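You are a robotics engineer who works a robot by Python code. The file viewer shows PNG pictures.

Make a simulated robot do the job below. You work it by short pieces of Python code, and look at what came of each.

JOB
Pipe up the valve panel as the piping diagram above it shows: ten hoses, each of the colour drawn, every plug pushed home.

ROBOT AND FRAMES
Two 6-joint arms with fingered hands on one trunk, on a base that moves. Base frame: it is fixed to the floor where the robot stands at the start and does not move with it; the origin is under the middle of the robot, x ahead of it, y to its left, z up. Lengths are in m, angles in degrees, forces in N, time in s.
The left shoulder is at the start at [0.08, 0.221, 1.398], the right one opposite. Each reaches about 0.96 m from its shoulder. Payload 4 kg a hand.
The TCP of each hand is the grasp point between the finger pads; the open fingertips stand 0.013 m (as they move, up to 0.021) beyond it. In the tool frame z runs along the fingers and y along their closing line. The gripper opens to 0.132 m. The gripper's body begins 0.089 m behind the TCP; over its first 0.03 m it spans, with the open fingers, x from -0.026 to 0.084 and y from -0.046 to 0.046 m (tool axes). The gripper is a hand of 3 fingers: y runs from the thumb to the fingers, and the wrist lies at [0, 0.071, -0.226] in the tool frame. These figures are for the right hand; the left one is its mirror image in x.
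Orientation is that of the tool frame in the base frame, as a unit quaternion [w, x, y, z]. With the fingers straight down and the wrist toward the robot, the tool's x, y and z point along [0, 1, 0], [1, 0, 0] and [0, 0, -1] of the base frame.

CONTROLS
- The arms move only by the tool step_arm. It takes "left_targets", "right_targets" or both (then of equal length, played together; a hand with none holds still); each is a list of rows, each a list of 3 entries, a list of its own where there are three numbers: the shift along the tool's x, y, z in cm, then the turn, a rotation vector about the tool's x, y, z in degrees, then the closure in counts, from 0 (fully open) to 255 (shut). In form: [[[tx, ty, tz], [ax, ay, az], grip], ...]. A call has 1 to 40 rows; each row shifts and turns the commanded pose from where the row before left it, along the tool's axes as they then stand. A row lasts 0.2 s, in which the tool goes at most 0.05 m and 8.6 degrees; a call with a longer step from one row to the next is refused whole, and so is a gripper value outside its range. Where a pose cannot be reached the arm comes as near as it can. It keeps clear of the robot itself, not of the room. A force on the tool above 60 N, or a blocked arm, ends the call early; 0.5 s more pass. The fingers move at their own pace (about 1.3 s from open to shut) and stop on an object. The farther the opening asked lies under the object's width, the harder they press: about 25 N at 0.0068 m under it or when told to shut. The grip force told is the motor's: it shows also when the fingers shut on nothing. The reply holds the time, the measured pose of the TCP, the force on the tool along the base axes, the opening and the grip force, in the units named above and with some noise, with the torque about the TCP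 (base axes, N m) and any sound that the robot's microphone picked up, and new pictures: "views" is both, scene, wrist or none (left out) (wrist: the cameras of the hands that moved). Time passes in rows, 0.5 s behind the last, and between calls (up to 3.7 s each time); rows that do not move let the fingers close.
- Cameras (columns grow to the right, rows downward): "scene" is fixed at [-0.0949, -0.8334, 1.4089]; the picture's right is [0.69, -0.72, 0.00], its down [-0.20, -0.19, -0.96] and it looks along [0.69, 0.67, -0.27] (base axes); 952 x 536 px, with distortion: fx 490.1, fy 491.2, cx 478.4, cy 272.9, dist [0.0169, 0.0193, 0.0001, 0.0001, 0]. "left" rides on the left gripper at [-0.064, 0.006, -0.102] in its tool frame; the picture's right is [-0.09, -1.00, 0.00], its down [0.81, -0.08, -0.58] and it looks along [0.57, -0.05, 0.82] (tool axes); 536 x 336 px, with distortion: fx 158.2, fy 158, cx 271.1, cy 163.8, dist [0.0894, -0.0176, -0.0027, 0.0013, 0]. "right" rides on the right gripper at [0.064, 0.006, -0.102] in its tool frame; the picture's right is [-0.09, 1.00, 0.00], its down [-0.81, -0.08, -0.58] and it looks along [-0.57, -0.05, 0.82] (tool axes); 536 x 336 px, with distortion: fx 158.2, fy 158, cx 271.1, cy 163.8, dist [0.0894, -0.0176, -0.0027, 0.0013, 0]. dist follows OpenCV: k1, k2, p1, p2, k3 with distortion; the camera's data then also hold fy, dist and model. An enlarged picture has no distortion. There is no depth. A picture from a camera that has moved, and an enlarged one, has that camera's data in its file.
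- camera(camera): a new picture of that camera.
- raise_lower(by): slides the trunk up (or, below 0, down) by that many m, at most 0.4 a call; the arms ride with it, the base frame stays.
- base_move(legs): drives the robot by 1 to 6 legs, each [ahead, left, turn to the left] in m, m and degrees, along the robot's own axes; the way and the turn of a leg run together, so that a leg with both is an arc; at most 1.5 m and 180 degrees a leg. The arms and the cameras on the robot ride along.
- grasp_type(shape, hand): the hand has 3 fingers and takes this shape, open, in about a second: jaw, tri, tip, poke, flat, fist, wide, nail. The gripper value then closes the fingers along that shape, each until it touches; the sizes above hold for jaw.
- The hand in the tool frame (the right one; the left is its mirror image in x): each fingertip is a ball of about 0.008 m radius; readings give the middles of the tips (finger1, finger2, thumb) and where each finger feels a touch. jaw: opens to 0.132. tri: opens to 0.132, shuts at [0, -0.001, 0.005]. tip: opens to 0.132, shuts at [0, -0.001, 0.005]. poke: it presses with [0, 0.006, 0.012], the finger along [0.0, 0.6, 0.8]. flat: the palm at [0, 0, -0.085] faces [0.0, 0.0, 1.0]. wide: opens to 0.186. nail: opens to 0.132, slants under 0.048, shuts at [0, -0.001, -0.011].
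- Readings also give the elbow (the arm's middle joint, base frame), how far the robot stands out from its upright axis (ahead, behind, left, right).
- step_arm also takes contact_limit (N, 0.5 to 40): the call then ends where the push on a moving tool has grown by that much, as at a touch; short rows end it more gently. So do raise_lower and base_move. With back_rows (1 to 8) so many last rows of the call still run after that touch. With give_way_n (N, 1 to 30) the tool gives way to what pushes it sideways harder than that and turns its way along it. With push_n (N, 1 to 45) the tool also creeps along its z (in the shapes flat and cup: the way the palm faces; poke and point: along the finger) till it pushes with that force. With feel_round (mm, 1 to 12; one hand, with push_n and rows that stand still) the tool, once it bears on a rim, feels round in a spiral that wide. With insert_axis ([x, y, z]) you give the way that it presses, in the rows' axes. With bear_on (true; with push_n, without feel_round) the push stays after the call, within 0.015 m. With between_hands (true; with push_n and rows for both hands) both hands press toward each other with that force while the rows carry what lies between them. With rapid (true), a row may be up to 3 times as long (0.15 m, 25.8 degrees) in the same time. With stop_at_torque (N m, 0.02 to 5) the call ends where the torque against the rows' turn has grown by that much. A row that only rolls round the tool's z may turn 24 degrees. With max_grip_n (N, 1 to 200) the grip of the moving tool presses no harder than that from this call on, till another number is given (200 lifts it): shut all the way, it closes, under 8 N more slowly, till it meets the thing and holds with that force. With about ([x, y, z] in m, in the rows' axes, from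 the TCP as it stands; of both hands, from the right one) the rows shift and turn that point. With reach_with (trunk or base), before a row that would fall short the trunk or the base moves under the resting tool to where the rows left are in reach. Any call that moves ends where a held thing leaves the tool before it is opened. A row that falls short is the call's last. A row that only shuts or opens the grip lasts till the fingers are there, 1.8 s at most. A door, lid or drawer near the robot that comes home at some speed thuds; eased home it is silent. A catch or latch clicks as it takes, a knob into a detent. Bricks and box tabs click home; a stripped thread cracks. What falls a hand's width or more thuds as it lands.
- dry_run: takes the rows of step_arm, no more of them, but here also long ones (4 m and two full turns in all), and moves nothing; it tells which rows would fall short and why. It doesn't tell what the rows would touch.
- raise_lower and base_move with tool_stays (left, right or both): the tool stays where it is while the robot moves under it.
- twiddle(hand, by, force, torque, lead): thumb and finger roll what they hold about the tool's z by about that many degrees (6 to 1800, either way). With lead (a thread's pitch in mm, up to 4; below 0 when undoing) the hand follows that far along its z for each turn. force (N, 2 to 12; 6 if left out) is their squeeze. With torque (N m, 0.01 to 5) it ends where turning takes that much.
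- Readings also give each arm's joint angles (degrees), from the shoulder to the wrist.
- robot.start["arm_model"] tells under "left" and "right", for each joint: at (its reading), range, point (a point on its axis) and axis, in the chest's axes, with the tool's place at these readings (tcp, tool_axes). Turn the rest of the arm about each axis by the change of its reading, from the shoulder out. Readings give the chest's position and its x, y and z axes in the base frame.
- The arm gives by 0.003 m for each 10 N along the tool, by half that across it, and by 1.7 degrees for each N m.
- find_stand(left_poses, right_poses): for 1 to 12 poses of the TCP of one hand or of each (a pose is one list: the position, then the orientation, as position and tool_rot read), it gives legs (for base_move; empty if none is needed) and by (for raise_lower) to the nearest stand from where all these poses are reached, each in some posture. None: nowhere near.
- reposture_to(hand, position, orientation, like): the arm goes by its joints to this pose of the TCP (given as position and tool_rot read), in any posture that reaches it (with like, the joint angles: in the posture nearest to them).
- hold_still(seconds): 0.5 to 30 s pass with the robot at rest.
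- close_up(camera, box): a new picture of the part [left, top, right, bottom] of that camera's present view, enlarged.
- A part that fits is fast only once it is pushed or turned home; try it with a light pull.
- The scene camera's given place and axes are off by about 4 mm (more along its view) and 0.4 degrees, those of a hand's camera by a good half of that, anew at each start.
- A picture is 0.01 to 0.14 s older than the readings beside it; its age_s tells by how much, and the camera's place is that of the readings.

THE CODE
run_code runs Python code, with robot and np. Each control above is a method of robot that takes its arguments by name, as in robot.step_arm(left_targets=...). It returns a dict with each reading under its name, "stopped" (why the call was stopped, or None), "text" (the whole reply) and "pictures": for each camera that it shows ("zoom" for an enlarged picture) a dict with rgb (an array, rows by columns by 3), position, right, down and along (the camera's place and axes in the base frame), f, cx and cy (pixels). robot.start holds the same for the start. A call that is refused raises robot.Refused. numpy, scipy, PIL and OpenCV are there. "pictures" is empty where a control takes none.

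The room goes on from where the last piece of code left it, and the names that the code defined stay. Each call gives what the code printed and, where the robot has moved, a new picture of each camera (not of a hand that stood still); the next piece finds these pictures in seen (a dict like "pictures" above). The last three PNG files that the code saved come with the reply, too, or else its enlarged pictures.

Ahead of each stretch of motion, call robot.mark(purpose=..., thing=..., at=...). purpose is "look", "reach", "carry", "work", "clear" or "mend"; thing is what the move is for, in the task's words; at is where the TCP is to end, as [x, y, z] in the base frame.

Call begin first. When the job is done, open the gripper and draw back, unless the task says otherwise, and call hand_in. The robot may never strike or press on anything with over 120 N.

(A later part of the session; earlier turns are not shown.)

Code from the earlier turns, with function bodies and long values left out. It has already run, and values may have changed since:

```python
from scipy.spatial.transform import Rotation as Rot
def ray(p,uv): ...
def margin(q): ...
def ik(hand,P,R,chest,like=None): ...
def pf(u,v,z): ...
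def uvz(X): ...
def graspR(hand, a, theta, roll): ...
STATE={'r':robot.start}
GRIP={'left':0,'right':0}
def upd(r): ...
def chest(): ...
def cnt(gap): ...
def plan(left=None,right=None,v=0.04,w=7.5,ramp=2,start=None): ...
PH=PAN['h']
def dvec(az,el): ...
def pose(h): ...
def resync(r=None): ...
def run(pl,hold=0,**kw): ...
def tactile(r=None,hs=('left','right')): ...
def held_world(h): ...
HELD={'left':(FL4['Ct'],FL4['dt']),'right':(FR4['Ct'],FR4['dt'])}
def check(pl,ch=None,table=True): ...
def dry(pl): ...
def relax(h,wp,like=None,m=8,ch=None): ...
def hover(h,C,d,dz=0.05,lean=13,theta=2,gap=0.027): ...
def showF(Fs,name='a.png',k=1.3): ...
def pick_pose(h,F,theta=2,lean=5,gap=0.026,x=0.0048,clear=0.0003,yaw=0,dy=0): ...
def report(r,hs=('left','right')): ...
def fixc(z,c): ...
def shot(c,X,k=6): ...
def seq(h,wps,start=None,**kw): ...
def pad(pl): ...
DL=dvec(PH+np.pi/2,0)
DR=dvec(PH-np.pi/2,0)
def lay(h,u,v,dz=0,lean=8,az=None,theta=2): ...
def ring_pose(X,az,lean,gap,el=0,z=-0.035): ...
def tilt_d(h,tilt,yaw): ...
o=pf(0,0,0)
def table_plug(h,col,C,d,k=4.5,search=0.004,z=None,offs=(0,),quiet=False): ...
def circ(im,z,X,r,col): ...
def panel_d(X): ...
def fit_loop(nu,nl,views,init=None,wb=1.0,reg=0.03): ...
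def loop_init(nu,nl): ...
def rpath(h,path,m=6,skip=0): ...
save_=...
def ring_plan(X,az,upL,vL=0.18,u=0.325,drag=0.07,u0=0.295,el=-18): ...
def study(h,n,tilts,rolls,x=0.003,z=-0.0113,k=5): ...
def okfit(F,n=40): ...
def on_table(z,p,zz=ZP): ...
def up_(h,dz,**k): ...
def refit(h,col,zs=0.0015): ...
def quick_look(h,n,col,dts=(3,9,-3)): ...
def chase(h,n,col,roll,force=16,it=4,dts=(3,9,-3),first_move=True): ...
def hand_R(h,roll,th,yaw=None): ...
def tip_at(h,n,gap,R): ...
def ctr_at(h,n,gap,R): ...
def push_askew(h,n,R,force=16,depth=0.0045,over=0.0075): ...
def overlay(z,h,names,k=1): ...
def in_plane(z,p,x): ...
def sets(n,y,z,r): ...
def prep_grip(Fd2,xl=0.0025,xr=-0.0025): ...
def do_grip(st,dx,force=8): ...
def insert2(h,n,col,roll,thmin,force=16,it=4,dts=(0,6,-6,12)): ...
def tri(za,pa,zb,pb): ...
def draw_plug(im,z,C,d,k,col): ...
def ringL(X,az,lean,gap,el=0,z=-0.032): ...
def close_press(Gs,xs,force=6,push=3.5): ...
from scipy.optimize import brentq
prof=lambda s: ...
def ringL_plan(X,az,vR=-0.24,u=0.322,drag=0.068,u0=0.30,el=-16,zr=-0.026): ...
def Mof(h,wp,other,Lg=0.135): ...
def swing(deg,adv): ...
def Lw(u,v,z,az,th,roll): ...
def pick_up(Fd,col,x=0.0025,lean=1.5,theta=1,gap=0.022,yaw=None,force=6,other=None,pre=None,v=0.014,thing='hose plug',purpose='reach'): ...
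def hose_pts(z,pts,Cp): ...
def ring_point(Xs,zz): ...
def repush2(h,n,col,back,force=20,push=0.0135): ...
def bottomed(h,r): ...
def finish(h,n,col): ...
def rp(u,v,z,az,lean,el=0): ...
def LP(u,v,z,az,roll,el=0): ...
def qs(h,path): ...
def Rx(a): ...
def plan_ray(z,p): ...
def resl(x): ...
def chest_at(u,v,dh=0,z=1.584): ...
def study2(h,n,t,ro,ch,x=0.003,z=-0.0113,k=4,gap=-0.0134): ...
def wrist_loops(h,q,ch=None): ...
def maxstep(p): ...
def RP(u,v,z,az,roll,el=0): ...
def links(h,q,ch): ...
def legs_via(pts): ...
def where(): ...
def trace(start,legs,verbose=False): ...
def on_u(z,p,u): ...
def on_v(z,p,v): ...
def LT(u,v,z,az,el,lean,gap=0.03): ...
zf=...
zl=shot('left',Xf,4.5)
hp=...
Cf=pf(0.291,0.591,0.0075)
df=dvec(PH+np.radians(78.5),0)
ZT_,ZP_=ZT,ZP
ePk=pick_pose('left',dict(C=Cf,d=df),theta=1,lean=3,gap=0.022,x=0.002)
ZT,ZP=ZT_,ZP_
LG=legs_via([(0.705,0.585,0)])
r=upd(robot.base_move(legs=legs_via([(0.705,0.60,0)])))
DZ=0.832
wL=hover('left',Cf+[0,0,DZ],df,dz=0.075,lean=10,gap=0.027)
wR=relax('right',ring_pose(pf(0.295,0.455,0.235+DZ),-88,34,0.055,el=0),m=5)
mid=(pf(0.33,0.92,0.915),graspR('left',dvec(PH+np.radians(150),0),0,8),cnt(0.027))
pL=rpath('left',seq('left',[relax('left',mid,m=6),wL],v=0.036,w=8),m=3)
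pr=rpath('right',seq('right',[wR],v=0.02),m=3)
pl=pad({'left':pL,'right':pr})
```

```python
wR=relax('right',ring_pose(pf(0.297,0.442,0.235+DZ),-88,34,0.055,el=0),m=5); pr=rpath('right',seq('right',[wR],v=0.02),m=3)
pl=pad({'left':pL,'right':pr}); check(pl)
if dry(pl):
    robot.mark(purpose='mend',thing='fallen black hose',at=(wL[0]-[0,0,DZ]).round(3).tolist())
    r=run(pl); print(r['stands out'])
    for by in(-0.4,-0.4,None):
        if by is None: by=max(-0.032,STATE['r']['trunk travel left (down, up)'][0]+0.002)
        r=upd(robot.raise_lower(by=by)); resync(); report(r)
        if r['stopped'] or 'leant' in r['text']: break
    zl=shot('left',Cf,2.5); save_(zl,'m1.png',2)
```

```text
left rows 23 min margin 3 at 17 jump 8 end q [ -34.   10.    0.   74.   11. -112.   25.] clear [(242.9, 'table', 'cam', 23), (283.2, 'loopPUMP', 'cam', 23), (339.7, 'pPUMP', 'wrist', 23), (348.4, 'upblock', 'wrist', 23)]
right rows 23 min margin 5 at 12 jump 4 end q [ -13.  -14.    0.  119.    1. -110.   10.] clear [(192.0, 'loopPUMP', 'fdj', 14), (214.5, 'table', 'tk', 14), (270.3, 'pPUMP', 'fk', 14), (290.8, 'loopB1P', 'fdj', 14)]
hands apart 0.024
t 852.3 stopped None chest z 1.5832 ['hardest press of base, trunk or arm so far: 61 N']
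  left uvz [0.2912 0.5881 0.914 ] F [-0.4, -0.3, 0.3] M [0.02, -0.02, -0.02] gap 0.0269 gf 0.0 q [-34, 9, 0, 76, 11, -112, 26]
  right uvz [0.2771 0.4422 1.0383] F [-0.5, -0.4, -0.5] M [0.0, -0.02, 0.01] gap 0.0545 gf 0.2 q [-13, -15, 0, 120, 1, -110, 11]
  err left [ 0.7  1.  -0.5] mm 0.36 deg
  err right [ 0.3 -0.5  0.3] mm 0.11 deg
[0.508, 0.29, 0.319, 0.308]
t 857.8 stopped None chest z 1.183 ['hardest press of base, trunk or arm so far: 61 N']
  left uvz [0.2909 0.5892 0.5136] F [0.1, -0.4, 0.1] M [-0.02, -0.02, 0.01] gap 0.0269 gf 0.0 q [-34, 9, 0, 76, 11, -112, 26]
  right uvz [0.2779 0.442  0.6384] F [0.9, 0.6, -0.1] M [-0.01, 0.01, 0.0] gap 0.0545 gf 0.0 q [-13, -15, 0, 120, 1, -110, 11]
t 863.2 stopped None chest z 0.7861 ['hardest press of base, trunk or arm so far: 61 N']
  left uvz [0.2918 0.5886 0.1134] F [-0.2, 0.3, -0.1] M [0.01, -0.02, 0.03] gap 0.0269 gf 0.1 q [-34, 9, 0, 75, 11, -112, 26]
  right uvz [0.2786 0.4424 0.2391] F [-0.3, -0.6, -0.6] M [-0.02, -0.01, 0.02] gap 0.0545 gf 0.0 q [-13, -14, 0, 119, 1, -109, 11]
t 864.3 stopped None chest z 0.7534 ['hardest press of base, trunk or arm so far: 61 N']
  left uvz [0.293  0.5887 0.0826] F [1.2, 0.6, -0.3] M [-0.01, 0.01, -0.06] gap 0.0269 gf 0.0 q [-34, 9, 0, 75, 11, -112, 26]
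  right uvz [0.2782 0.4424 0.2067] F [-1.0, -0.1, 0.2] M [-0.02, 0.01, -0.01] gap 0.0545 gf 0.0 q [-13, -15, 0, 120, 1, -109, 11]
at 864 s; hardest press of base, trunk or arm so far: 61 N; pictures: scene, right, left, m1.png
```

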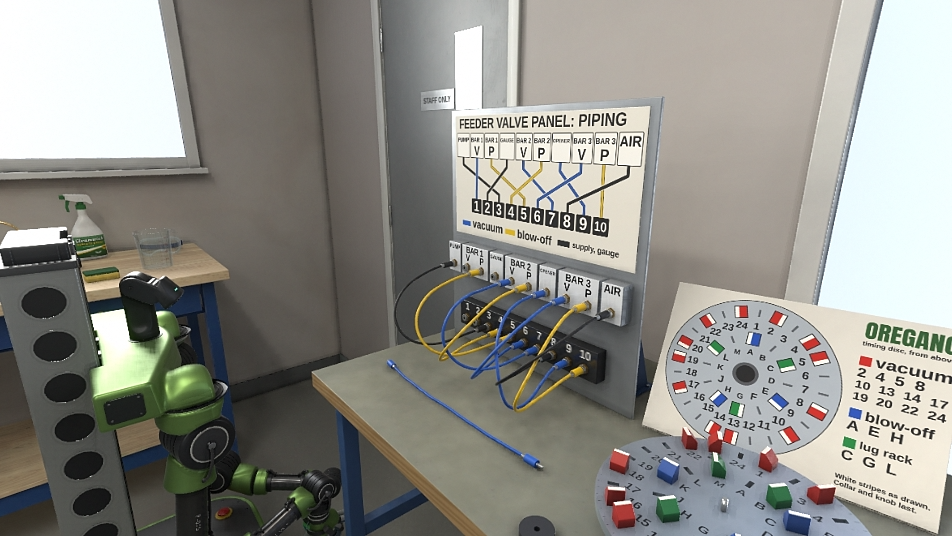

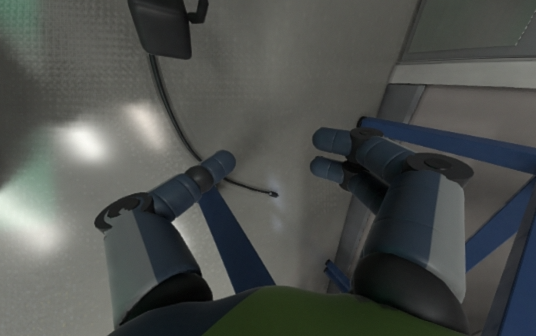

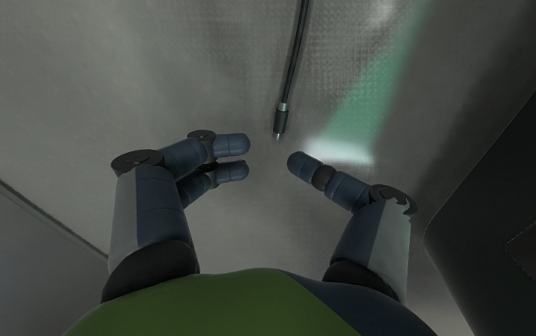

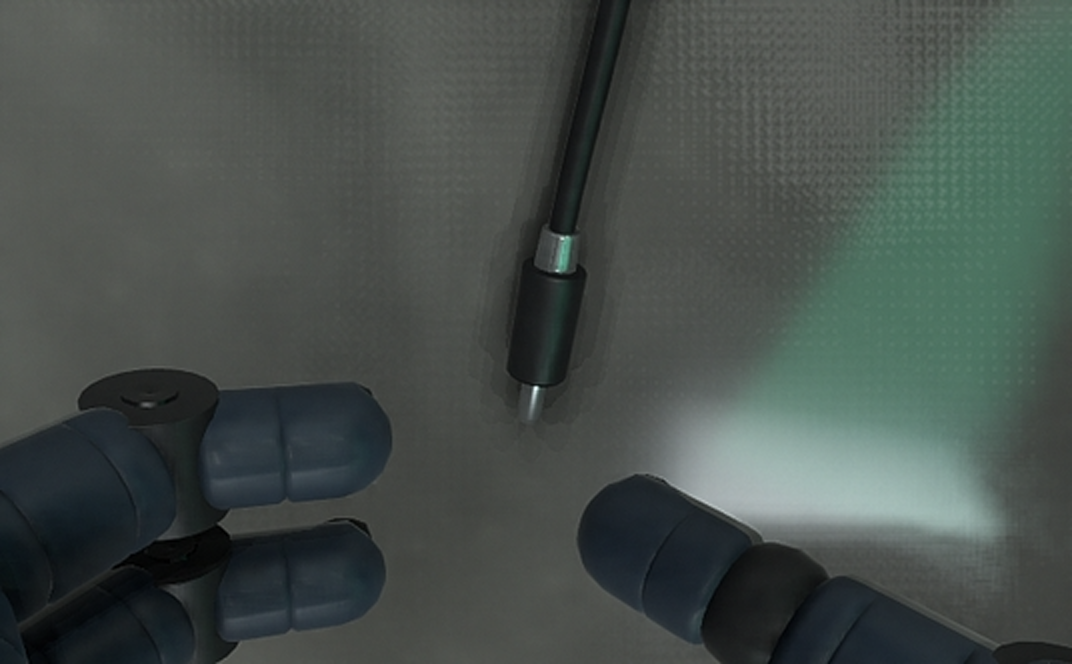

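```python
ZT,ZP=0.0,0.0075
ka=on_table(zl,np.array((560,235))/2,ZP); kb=on_table(zl,np.array((530,420))/2,ZP); c_=on_table(zl,np.array((546,325))/2,ZP)
F3=table_plug('left','K',c_,(kb-ka)/np.linalg.norm(kb-ka),search=0.003,offs=(0,-0.003,0.003)); showF([F3],'m1.png')
ok=False
if okfit(F3,55): ok=pick_up({'left':F3},'K',x=0.002,lean=2,gap=0.022,thing='fallen black hose',purpose='mend')
print(ok)
```

```text
left table plug [0.2916 0.5912 0.0075] az 76.1 moved [ 0.5 -0.9 -0. ] tool [ -0.1 -12.4  74.2] [72] rms 0.42
left rows 8 min margin 3 at 0 jump 7 end q [-31.  24.   0.  38.  11. -98.  17.] clear [(496.5, 'table', 'wrist', 0), (615.3, 'plate', 'wrist', 0), (667.0, 'loopPUMP', 'wrist', 0), (682.8, 'lowblock', 'wrist', 0)]
hands apart 0.025
t 866.3 stopped None chest z 0.7535 ['hardest press of base, trunk or arm so far: 61 N']
  left uvz [ 0.2909  0.5892 -0.001 ] F [-1.7, 0.8, 4.9] M [0.01, 0.07, 0.01] gap 0.0228 gf 0.0 q [-32, 23, 0, 39, 11, -98, 17]
  err left [ 0.5 -0.1 -0.3] mm 0.39 deg
left table plug [0.2909 0.5903 0.0075] az 76.0 moved [ 0.6 -0.9  0. ] tool [ 1.2 -0.  -8.4] [60] rms 0.55
t 868.8 stopped None chest z 0.7534 ['left_mean force: [-0.66, 0.68, 2.61]', 'right_mean force: [0.1, -0.14, -0.04]', 'hardest press of base, trunk or arm so far: 61 N']
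  left uvz [ 0.2906  0.588  -0.002 ] F [-0.9, 0.0, 2.6] M [-0.02, 0.02, -0.04] gap 0.0117 gf 5.3 q [-32, 23, 0, 38, 11, -98, 17]
  left gf 5.3 gap 0.0117 touch [[-0.0091, 0.0068, -0.0117], [0.0113, 0.0061, -0.0112], [-0.0009, -0.008, -0.0104]]
[[[-0.0122, 0.0128, -0.0118], [0.0127, 0.0131, -0.0114], [-0.0005, -0.0137, -0.0129]]]
left [ 4.8 -0.3 -6.6] tilt 0.2 yaw -1.5 rms 0.85 [57]
True
at 869 s; hardest press of base, trunk or arm so far: 61 N; pictures: scene, left, m1.png, m2.png
```

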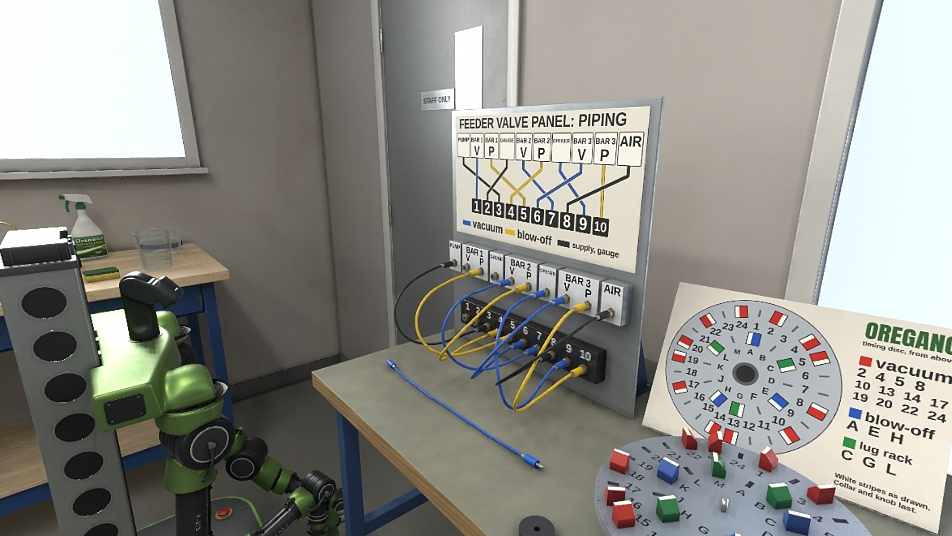

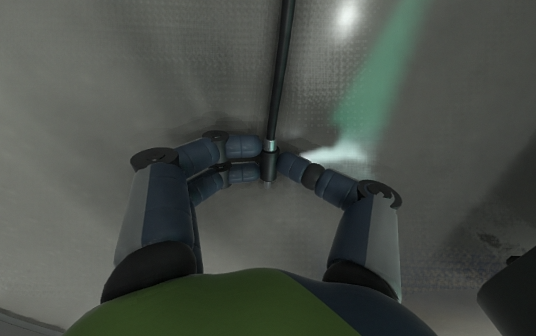

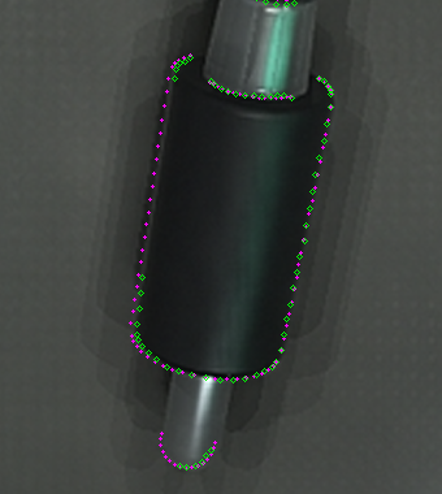

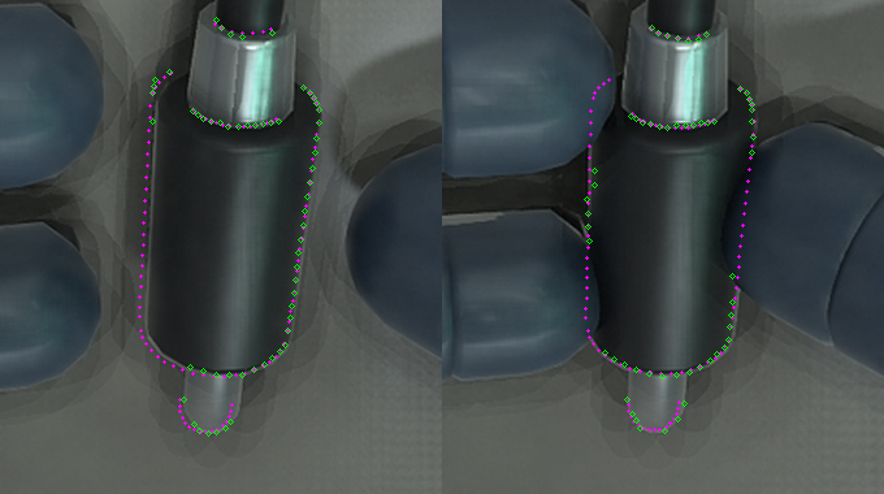

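```python
HELD['left']=(np.array([0.003,0,-0.008]),tilt_d('left',0.5,-1.5))
upF=relax('left',LP(0.275,0.795,0.135,86,29,25),m=4)
wl=[LP(0.289,0.605,0.02,78,5,4),LP(0.282,0.68,0.065,82,15,14),upF]
pL=rpath('left',seq('left',wl,v=0.024,ramp=1),m=3)
HRf=relax('right',ring_pose(pf(0.297,0.56,0.15),-94,25,0.055,el=-10,z=-0.032),m=4)
pr=rpath('right',seq('right',[HRf],v=0.022),m=3); pl=pad({'left':pL,'right':[pr[0]]*max(0,len(pL)-len(pr)+1)+pr}); check(pl); print(maxstep(pL))
if dry(pl):
    robot.mark(purpose='mend',thing='fallen black hose',at=upF[0].round(3).tolist())
    r=run(pl); tactile(hs=['left'])
    za=shot('right',pf(0.295,0.58,0.035),1.5); save_(za,'m1.png',2)
    zb=fixc(robot.camera(camera='left')['pictures']['left'],'left')
```

```text
left rows 13 min margin 5 at 7 jump 10 end q [ -21.   -8.    0.   98.  -22. -108.   16.] clear [(498.2, 'table', 'elbow', 0), (662.3, 'plate', 'wrist', 3), (711.2, 'loopPUMP', 'elbow', 0), (731.5, 'lowblock', 'wrist', 3)]
right rows 13 min margin 5 at 0 jump 3 end q [ -26.   -5.    0.   97.   16. -101.   30.] clear [(338.2, 'table', 'wrist', 0), (520.2, 'loopPUMP', 'wrist', 0), (532.0, 'plate', 'wrist', 0), (577.8, 'loopB1P', 'wrist', 0)]
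hands apart 0.034
(np.float64(4.383951978022917), np.float64(0.022316308049654923))
t 872.8 stopped None chest z 0.7534 ['hardest press of base, trunk or arm so far: 61 N']
  left uvz [0.2714 0.7956 0.1263] F [-0.5, -0.7, 0.9] M [0.02, 0.02, 0.01] gap 0.0111 gf 6.6 q [-22, -9, 0, 98, -22, -108, 17]
  right uvz [0.2828 0.5633 0.1214] F [0.3, 0.3, -0.1] M [-0.02, -0.02, 0.03] gap 0.0545 gf 0.1 q [-26, -6, 0, 98, 16, -100, 30]
  err left [-0.2  0.5 -1.1] mm 0.25 deg
  err right [ 0.2 -0.8 -0.1] mm 0.27 deg
  left gf 6.6 gap 0.0111 touch [[-0.0099, 0.0067, -0.0111], [0.0109, 0.0061, -0.0113], [-0.0002, -0.0067, -0.0128]]
at 873 s; hardest press of base, trunk or arm so far: 61 N; pictures: scene, right, left, m1.png
```

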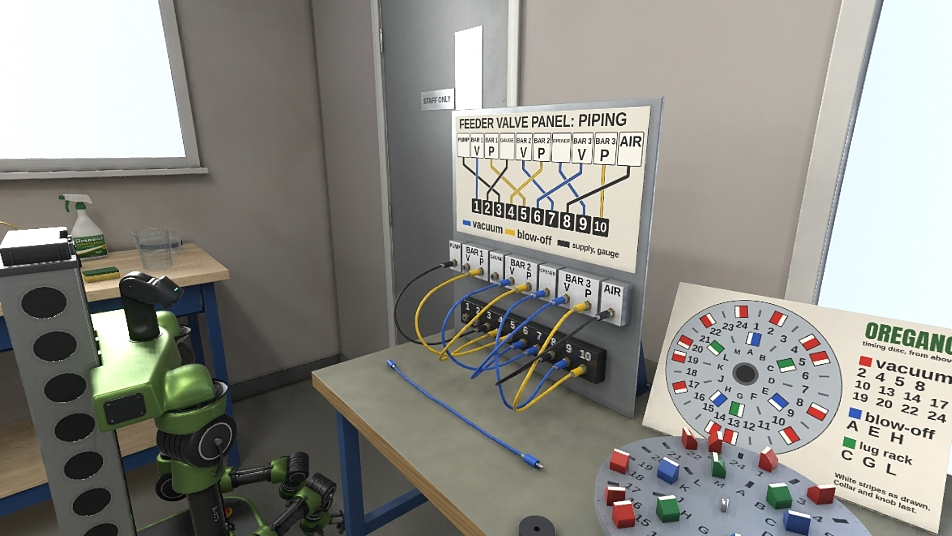

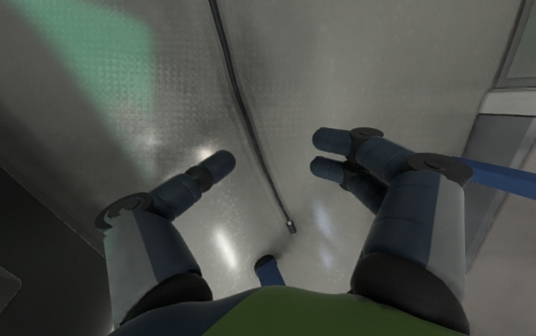

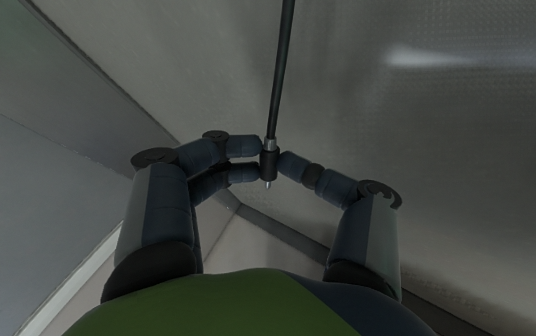

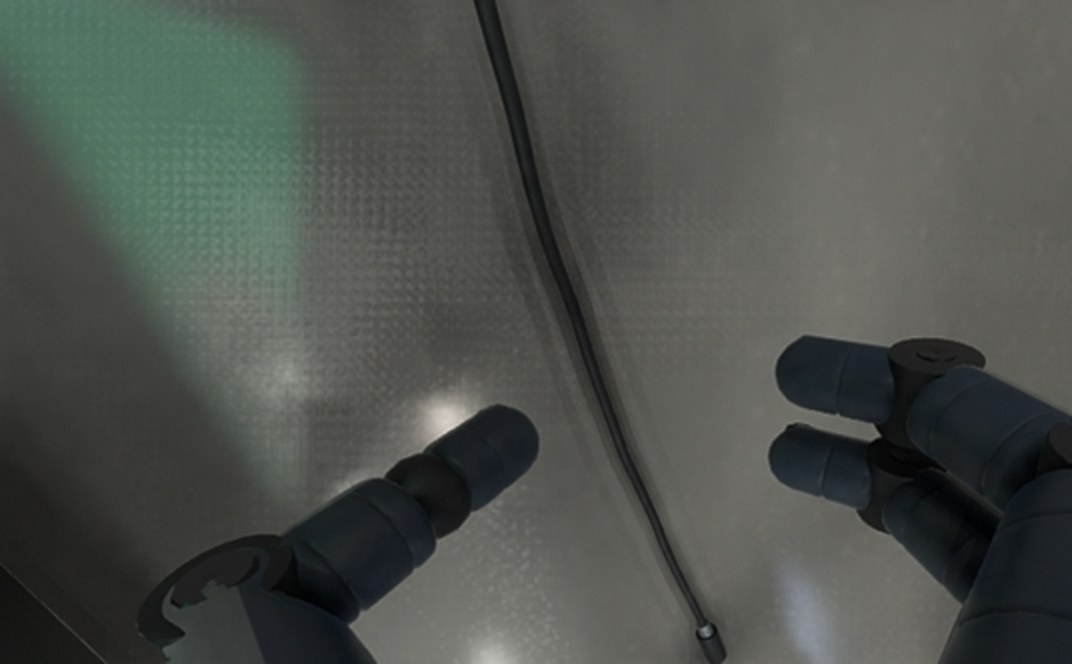

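```python
Cp=held_world('left')[0]; Xs=[]
for p_ in[(485,5),(512,100),(540,215),(575,310),(612,420),(660,540)]:
    o_,v_=ray(za,np.array(p_)/2); f_=lambda t:(o_+v_*t)[2]-(0.005+(prof(np.linalg.norm((o_+v_*t-Cp)[:2]))-0.857)*(Cp[2]-0.005)/0.127); t_=brentq(f_,0.05,0.6); Xs.append(o_+v_*t_); print(uvz(Xs[-1]),round(np.linalg.norm((Xs[-1]-Cp)[:2]),3))
Xs=np.array(Xs); X,az=ring_point(Xs,0.043)
at=ring_pose(X,az,20,0.055,el=-17,z=-0.024)
pl=plan(right=[at],v=0.022,ramp=1); pl['right'].append((at[0],at[1],255)); check({'right':pl['right'],'left':[pose('left')+(255,)]*len(pl['right'])}); print(uvz(at[0]))
if dry(pl):
    robot.mark(purpose='mend',thing='fallen black hose, ring round it',at=at[0].round(3).tolist())
    r=run(pl); tactile()
    za=shot('right',X,1.8); save_(za,'m1.png',1.6)
```

```text
[0.2783 0.663  0.0574] 0.133
[0.2764 0.6434 0.0477] 0.152
[0.2758 0.6117 0.0353] 0.184
[0.2707 0.575  0.0238] 0.221
[0.2659 0.5182 0.0116] 0.277
[0.2571 0.4341 0.005 ] 0.362
ring [0.2762 0.6318 0.0429] -90.4850597869703
right rows 8 min margin 14 at 0 jump 6 end q [-29.   8.   0.  65.  24. -84.  21.] clear [(410.0, 'table', 'elbow', 7), (595.4, 'plate', 'wrist', 0), (620.0, 'loopPUMP', 'wrist', 0), (654.9, 'lowblock', 'wrist', 0)]
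left rows 8 min margin 7 at 0 jump 1 end q [ -21.   -8.    0.   98.  -22. -108.   17.] clear [(548.9, 'table', 'wrist', 0), (689.6, 'plate', 'wrist', 0), (731.8, 'loopPUMP', 'wrist', 0), (758.0, 'lowblock', 'wrist', 0)]
hands apart 0.016
[0.268  0.6383 0.0213]
t 876.9 stopped None chest z 0.754 ['hardest press of base, trunk or arm so far: 61 N']
  right uvz [0.2672 0.639  0.0212] F [0.0, -0.5, 0.1] M [-0.01, 0.07, 0.02] gap 0.0 gf 3.9 q [-30, 7, 0, 66, 24, -84, 21]
  err right [ 0.8  0.6 -0.1] mm 0.09 deg
  left gf 5.9 gap 0.011 touch [[-0.0091, 0.0071, -0.0109], [0.0111, 0.006, -0.0105], [0.0002, -0.0071, -0.0118]]
  right gf 3.9 gap 0.0 touch None
at 877 s; hardest press of base, trunk or arm so far: 61 N; pictures: scene, right, m1.png
```

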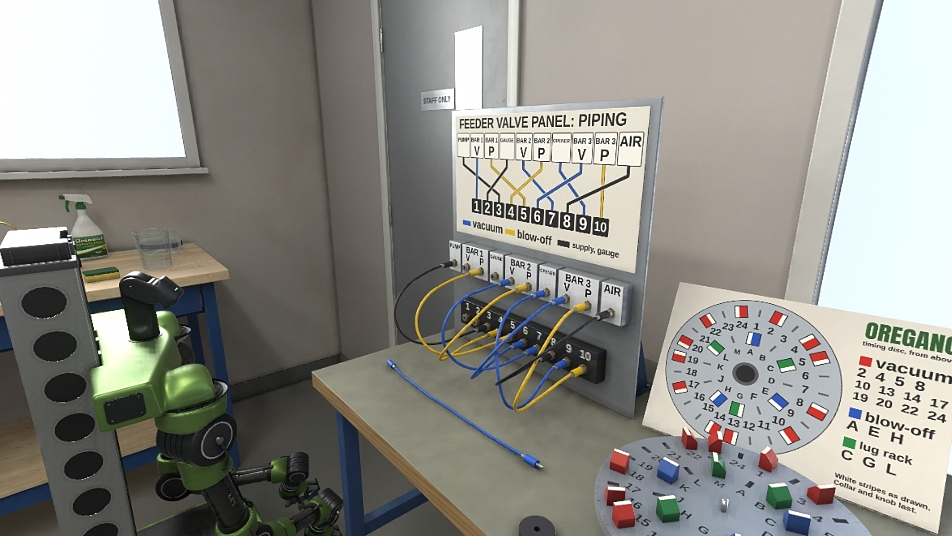

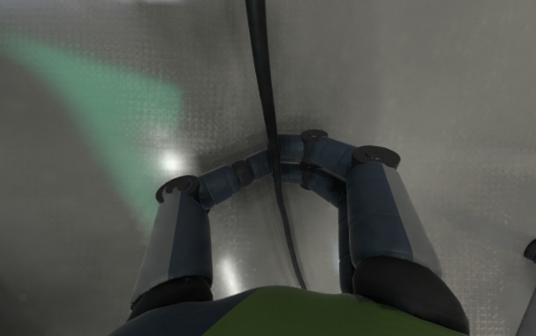

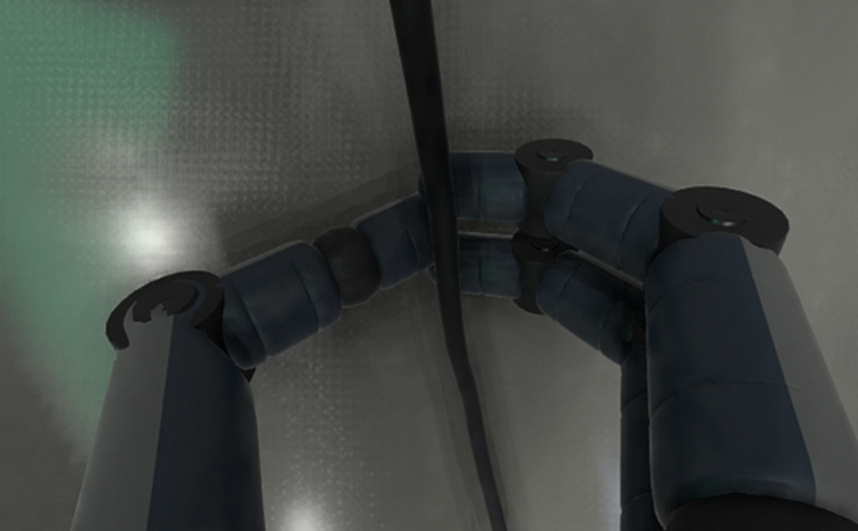

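```python
def RG(u,v,z,az,lean,el=0): w_=ring_pose(pf(u,v,z),az,lean,0,el=el,z=-0.022); return (w_[0],w_[1],255)
wrC=[RG(0.28,0.61,0.085,-90,23,-12),relax('right',RG(0.285,0.575,0.135,-90,27,0),m=5)]
wlC=[LP(0.283,0.805,0.138,88,29,14),relax('left',LP(0.295,0.815,0.14,90,28,2),m=5)]
plC=plan(left=wlC,right=wrC,v=0.02,ramp=1); check(plC); print(dry(plC))
ZT,ZP=0.85,0.8575
chT=chest_at(0.705,0.60,-0.7,1.584); chF=chest_at(0.66,0.075,0,1.584)
for ch,du,dv in[(chF,0,0)]:
    for h,e in[('left',LP(0.325,0.175,1.105,90,42,2)),('right',RG(0.315,-0.07,1.10,-90,40)),('left',LP(0.325,0.24,1.01,90,32,2)),('right',RG(0.315,-0.005,1.0,-90,30)),('left',lay('left',0.33,0.285,0.002,lean=10)),('right',lay('right',0.322,0.04,0.004,lean=11))]:
        q=ik(h,e[0],e[1],ch,np.array([-20,0,0,90,0,-100,0.])); print(h,uvz(e[0]),None if q is None else (q.round(0),round(margin(q))))
```

```text
left rows 7 min margin 7 at 0 jump 3 end q [  -3.  -14.    0.  108.   -3. -106.    3.] clear [(549.0, 'table', 'wrist', 0), (689.7, 'plate', 'wrist', 0), (731.9, 'loopPUMP', 'wrist', 0), (758.1, 'lowblock', 'wrist', 0)]
right rows 7 min margin 13 at 7 jump 6 end q [ -32.   -1.    0.   93.    7. -102.   33.] clear [(409.5, 'table', 'elbow', 0), (615.5, 'plate', 'wrist', 7), (633.9, 'loopPUMP', 'elbow', 0), (677.9, 'loopB1P', 'elbow', 0)]
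hands apart 0.023
True
left [0.3197 0.1723 1.0989] (array([ -38.,  -24.,    0.,  135.,   -4., -112.,   36.]), 3)
right [ 0.3009 -0.07    1.0831] (array([ -22.,  -25.,    0.,  134.,    0., -109.,   22.]), 6)
left [0.3208 0.2373 1.0031] (array([ -18.,  -25.,    0.,  122.,   -1., -106.,   17.]), 9)
right [ 0.304  -0.005   0.9809] (array([ -31.,  -17.,    0.,  113.,    5., -105.,   32.]), 10)
left [0.3287 0.2822 0.8536] (array([  -4.,  -11.,    0.,   86.,    0., -106.,    5.]), 9)
right [0.3206 0.0438 0.8559] (array([ -34.,   -1.,    0.,   77.,   15., -101.,   35.]), 14)
at 877 s; hardest press of base, trunk or arm so far: 61 N; pictures: scene
```

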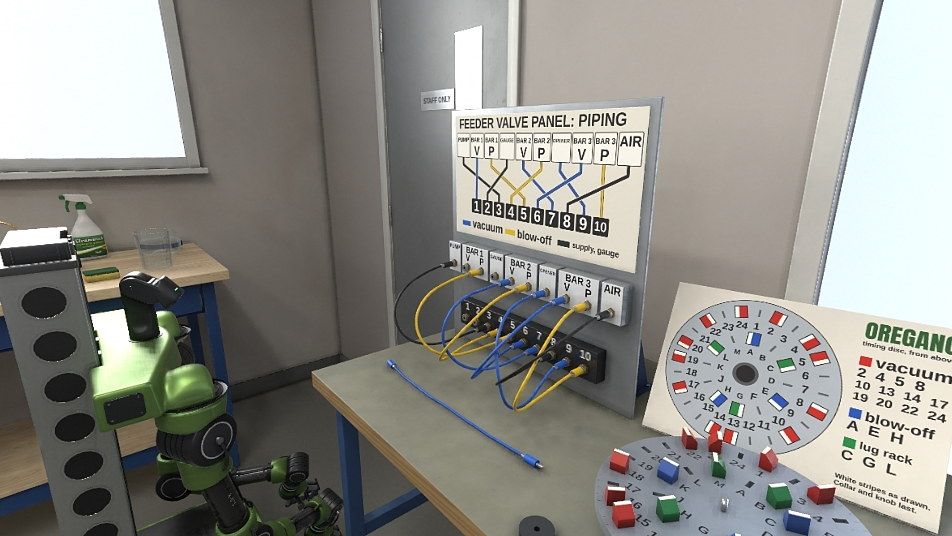

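```python
def held_ok(r): return (not r['stopped']) and r['left_finger_gap']>0.008 and 'thud' not in r['text'] and 'leant' not in r['text']
robot.mark(purpose='mend',thing='black hose back up to the table',at=pf(0.37,0.70,1.10).round(3).tolist())
r=run(plC); tactile(hs=['left']); go=held_ok(r)
for by in(0.4,0.4,None):
    if not go: break
    if by is None: by=min(0.032,STATE['r']['trunk travel left (down, up)'][1]-0.003)
    r=upd(robot.raise_lower(by=by)); print(r['clock'],r['chest position'][2],r['stopped']); tactile(hs=['left']); go=held_ok(r)
resync()
if go:
    wr=[relax('right',RG(0.325,0.555,1.06,-90,36),m=5),relax('right',RG(0.36,0.455,1.10,-90,41),m=4)]
    wl=[relax('left',LP(0.335,0.797,1.065,90,37,2),m=5),relax('left',LP(0.372,0.698,1.105,90,43,2),m=4)]
    pl=plan(left=wl,right=wr,v=0.025,ramp=1)
    if dry(pl): r=run(pl); tactile(hs=['left'])
zs=shot('scene',pf(0.36,0.45,0.98),2.6); save_(zs,'m1.png',1.3)
```

```text
t 878.9 stopped None chest z 0.754 ['hardest press of base, trunk or arm so far: 61 N']
  left uvz [0.2906 0.8119 0.1327] F [0.0, 0.0, 0.1] M [0.0, 0.0, -0.02] gap 0.0106 gf 4.6 q [-3, -15, 0, 108, -2, -106, 3]
  right uvz [0.2742 0.5751 0.1166] F [-0.2, 0.6, -0.3] M [-0.03, 0.01, -0.01] gap 0.0 gf 6.5 q [-33, -2, 0, 94, 7, -102, 33]
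  err left [ 0.7 -0.5 -0.1] mm 0.24 deg
  err right [0.8 0.  1.2] mm 0.38 deg
  left gf 4.6 gap 0.0106 touch [[-0.0092, 0.0069, -0.0112], [0.0106, 0.0061, -0.0103], [0.0005, -0.0075, -0.011]]
884.5 1.1513 None
  left gf 4.3 gap 0.0111 touch [[-0.0091, 0.0065, -0.0111], [0.0115, 0.0059, -0.0115], [0.0002, -0.0072, -0.0114]]
890.1 1.5502 None
  left gf 3.7 gap 0.0108 touch [[-0.0088, 0.007, -0.0094], [0.0111, 0.0069, -0.0091], [-0.0004, -0.0066, -0.0112]]
891.6 1.5809 None
  left gf 4.2 gap 0.0108 touch [[-0.0098, 0.0069, -0.0104], [0.0113, 0.0058, -0.0089], [0.0002, -0.0071, -0.011]]
t 895.4 stopped None chest z 1.5821 ['hardest press of base, trunk or arm so far: 61 N']
  left uvz [0.3685 0.6958 1.1002] F [0.1, -0.7, 0.2] M [0.01, 0.0, 0.01] gap 0.0101 gf 4.1 q [-41, -26, 0, 137, -5, -110, 39]
  right uvz [0.3469 0.4551 1.0839] F [0.0, -0.4, 0.8] M [-0.01, -0.01, 0.0] gap 0.0 gf 6.7 q [-23, -27, 0, 135, 0, -107, 22]
  err left [-1.8  0.7  1.2] mm 0.43 deg
  err right [-1.3  0.2  0.5] mm 0.11 deg
  left gf 4.1 gap 0.0101 touch [[-0.0093, 0.0067, -0.0107], [0.0102, 0.0059, -0.0091], [0.0001, -0.0074, -0.0107]]
at 897 s; hardest press of base, trunk or arm so far: 61 N; pictures: scene, right, left, m1.png
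```

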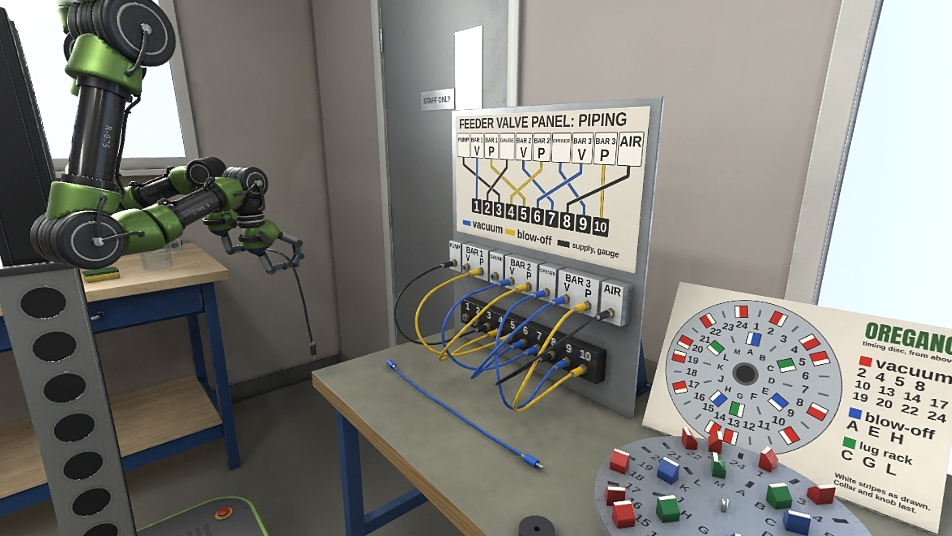

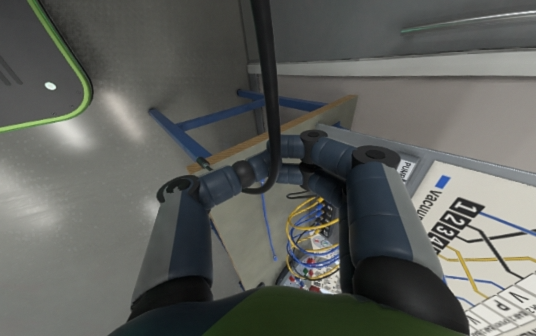

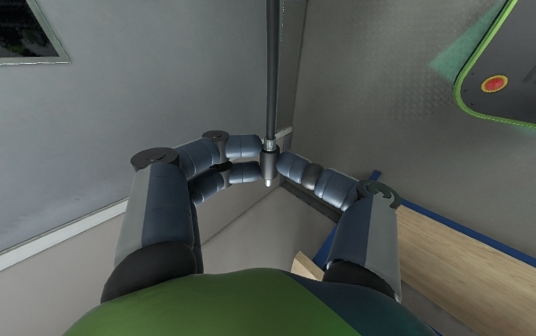

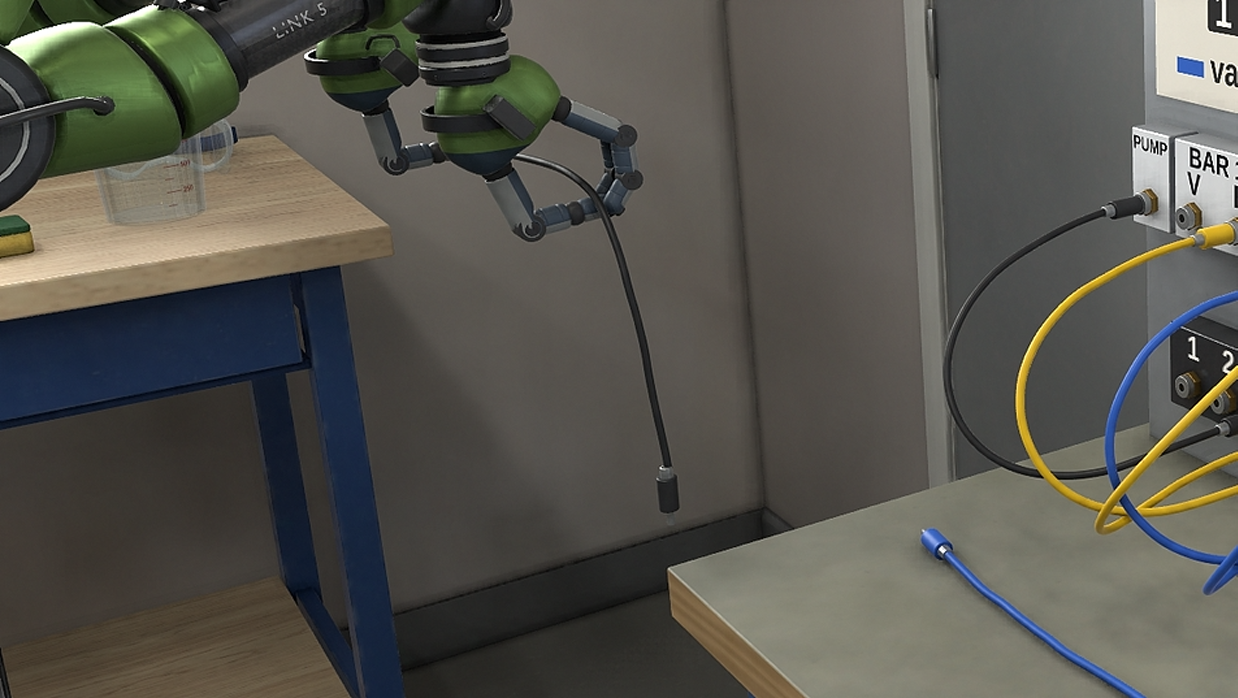

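```python
Tp,err,_=tri(seen['right'] if False else fixc(seen['right'],'right'),(203,164),zs,np.array((669,500))/1.3); print('hanging plug',uvz(Tp),err)
robot.mark(purpose='carry',thing='black hose to the front strip',at=pf(0.33,0.285,0.855).round(3).tolist())
r=upd(robot.base_move(legs=legs_via([(0.66,0.075,0)]))); resync(); report(r); tactile(hs=['left']); print(where())
if held_ok(r):
    wl=[relax('left',LP(0.327,0.19,1.06,90,38,2),m=4),relax('left',LP(0.327,0.235,1.012,90,32,2),m=4),LP(0.328,0.272,0.935,90,21,1),lay('left',0.328,0.28,0.002,lean=10)]
    wr=[relax('right',RG(0.315,-0.053,1.055,-90,36),m=4),relax('right',RG(0.315,-0.008,1.003,-90,30),m=4),RG(0.318,0.028,0.928,-90,20),lay('right',0.322,0.036,0.004,lean=11)]
    p2=plan(left=wl,right=wr,v=0.024,ramp=1)
    P,R=wr[-1][:2]; R2=graspR('right',DR,2,14)
    p2['right']+=[(P+pf(-0.003,0,0.002)-o,R,cnt(0.048)),(P+pf(-0.005,0,0.012)-o,R,cnt(0.072)),(P+pf(-0.006,0,0.02)-o,R,cnt(0.08)),(P+pf(-0.006,0,0.022)-o,R,cnt(0.08)),(P+pf(-0.008,-0.003,0.035)-o,R2,cnt(0.08))]; p2=pad(p2)
    if dry(p2): r=run(p2); tactile(hs=['left'])
zs=shot('scene',pf(0.3,0.03,0.9),2.2); save_(zs,'m1.png',1.3)
```

```text
hanging plug [0.3584 0.3572 0.8861] 0.0016084053095675203
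t 901.6 stopped None chest z 1.5806 ['hardest press of base, trunk or arm so far: 61 N']
  left uvz [0.3252 0.1744 1.1005] F [-0.5, -1.0, -0.4] M [0.06, 0.0, 0.0] gap 0.0094 gf 4.1 q [-41, -26, 0, 137, -5, -110, 39]
  right uvz [ 0.3005 -0.0663  1.0842] F [0.0, 0.3, -0.5] M [-0.03, -0.01, 0.01] gap 0.0 gf 6.4 q [-23, -27, 0, 135, 0, -107, 22]
  left gf 4.1 gap 0.0094 touch [[-0.0093, 0.0069, -0.0098], [0.0096, 0.0053, -0.0095], [-0.0003, -0.0075, -0.0113]]
(array([0.6579, 0.0732]), np.float64(0.0))
t 907.2 stopped None chest z 1.5817 ['hardest press of base, trunk or arm so far: 61 N']
  left uvz [0.3253 0.2778 0.854 ] F [0.1, 0.5, -0.4] M [0.0, -0.03, -0.01] gap 0.0097 gf 4.5 q [-5, -12, 0, 88, 1, -106, 6]
  right uvz [0.3119 0.0364 0.8911] F [-0.1, 0.4, 0.9] M [0.0, 0.0, 0.01] gap 0.0805 gf 0.0 q [-34, -5, 0, 88, 14, -106, 36]
  err left [1.4 0.4 0.4] mm 0.31 deg
  err right [ 0.6 -0.5  0.2] mm 0.38 deg
  left gf 4.5 gap 0.0097 touch [[-0.009, 0.0073, -0.0098], [0.0113, 0.0057, -0.0075], [0.0001, -0.0072, -0.0109]]
at 907 s; hardest press of base, trunk or arm so far: 61 N; pictures: scene, right, left, m1.png
```

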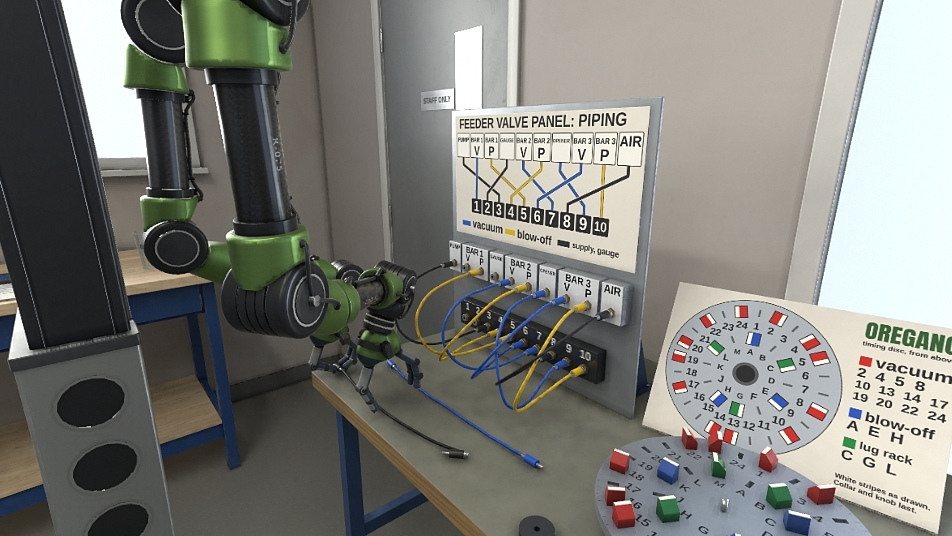

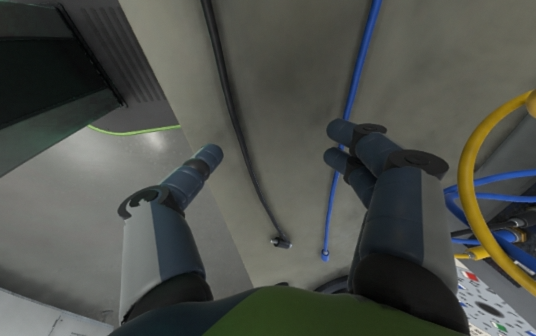

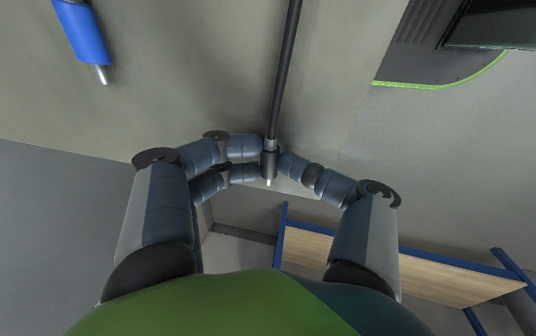

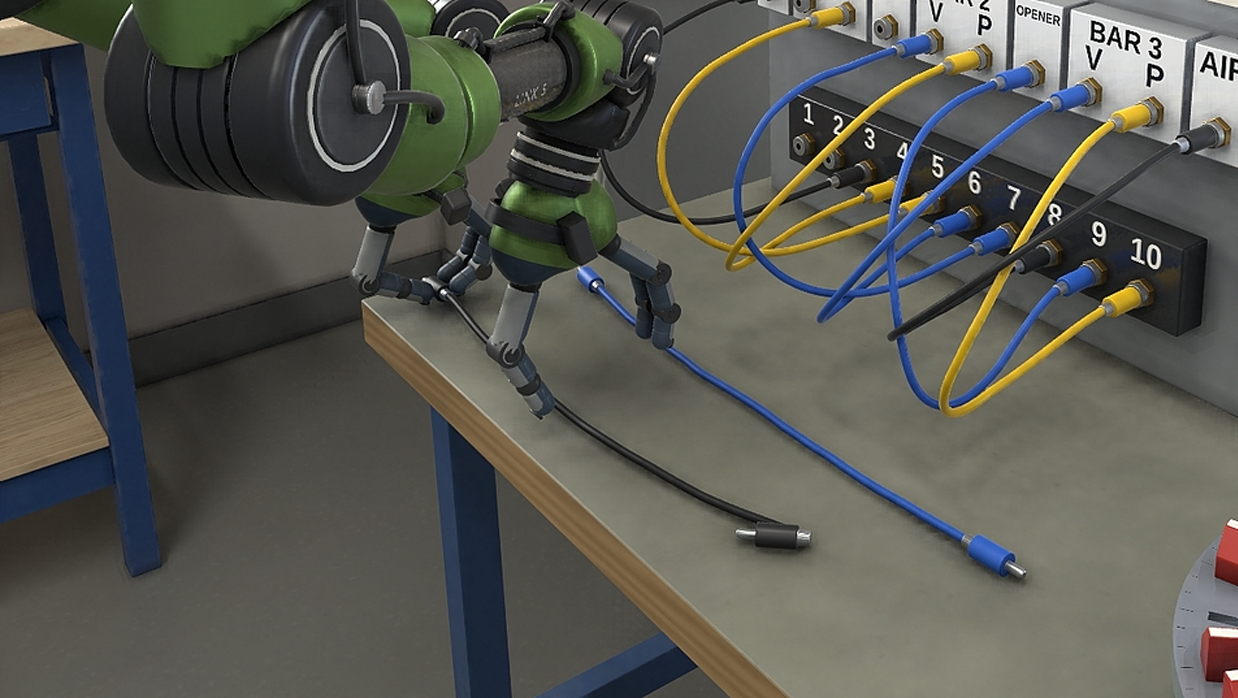

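```python
Tt=on_table(zs,np.array((811,539))/1.3); Tp=on_table(zs,np.array((737,533))/1.3); Cc=on_table(zs,np.array((778,536))/1.3); dfo=(Tp-Tt)/np.linalg.norm(Tp-Tt)
print(uvz(Tt),uvz(Tp),np.degrees(np.arctan2(dfo[1],dfo[0])-PH),[uvz(on_table(zs,np.array(p_)/1.3,0.853)) for p_ in[(775,522),(730,508),(680,484)]])
def thumb_at(X,lean=20,gap=0.04,az=-90):
    R_=graspR('right',dvec(PH+np.radians(az),0),0,lean); return (np.array(X)-R_@[0,-(gap/2+0.0088),-0.0105],R_,cnt(gap))
HT=thumb_at(Tt+dvec(PH+np.radians(125),0)*0.05+[0,0,0.04])
pr=rpath('right',seq('right',[HT],v=0.026),m=3)
Cl=held_world('left')[0]; Cl[2]=ZP; eL=pick_pose('left',dict(C=Cl,d=dvec(PH+np.radians(88),0)),theta=1,lean=3,gap=0.022,x=0.002,clear=0.0012)
P,R=pose('left'); pL=[(P,R,255),(P-[0,0,0.001],R,255),(P-[0,0,0.001],R,cnt(0.022))]; GRIP['left']=cnt(0.022); pL+=seq('left',[eL],start=pL[-1][:2],v=0.005,w=4,ramp=0)[1:]; GRIP['left']=255
pl=pad({'left':pL,'right':pr}); check(pl)
if dry(pl):
    robot.mark(purpose='mend',thing='black hose, folded plug',at=HT[0].round(3).tolist())
    r=run(pl); print(r['right_fingertips'])
    zr=shot('right',Cc,2.4); save_(zr,'m1.png',2)
    Fr=table_plug('right','K',Cc,dfo,search=0.003,offs=(0,-0.003,0.003)); Fl=table_plug('left','K',Cl,DL,search=0.003,offs=(0,-0.003,0.003)); showF([Fl,Fr],'m2.png')
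```

```text
[ 0.2905 -0.1862  0.8575] [ 0.3226 -0.1519  0.8575] 133.07770103833585 [array([ 0.2936, -0.153 ,  0.853 ]), array([ 0.3072, -0.1225,  0.853 ]), array([ 0.3176, -0.0795,  0.853 ])]
left rows 10 min margin 3 at 4 jump 3 end q [  -4.   -6.    0.   81.    0. -112.    2.] clear [(3.5, 'table', 'ttip', 4), (61.3, 'loopPUMP', 'wrist', 4), (109.2, 'loopB1P', 'wrist', 4), (173.8, 'pPUMP', 'wrist', 4)]
right rows 10 min margin 9 at 0 jump 5 end q [  -0.  -14.    0.   98.    0. -104.    0.] clear [(38.5, 'loopAIR', 'fk', 10), (41.3, 'table', 'ttip', 0), (41.4, 'loopB3V', 'rk', 8), (44.1, 'loopB2V', 'rk', 4)]
hands apart 0.072
t 909.8 stopped None chest z 1.5817 ['hardest press of base, trunk or arm so far: 61 N']
  left uvz [0.327  0.2781 0.8506] F [-1.4, 0.3, 2.7] M [-0.01, 0.03, 0.02] gap 0.0219 gf 0.0 q [-4, -7, 0, 82, 1, -112, 2]
  right uvz [ 0.2879 -0.1447  0.8968] F [-0.5, -0.7, 0.3] M [-0.02, 0.0, 0.0] gap 0.041 gf 0.0 q [0, -15, 0, 98, 0, -103, 0]
  err left [-0.9 -0.4  0.3] mm 0.46 deg
  err right [ 0.6  0.4 -0.7] mm 0.47 deg
[[0.0127, 0.028, -0.0112], [-0.0112, 0.0283, -0.0115], [0.0002, -0.0286, -0.0125]]
right table plug [ 0.3038 -0.171   0.8575] az 133.9 moved [ 0.7 -0.3 -0. ] tool [-26.5 -28.5  31.2] [56] rms 0.94
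left table plug [0.3271 0.2813 0.8574] az 89.4 moved [-0.3  0.9 -0.1] tool [ 3.3  0.  -6.8] [82] rms 0.80
at 910 s; hardest press of base, trunk or arm so far: 61 N; pictures: scene, right, left, m1.png, m2.png
```

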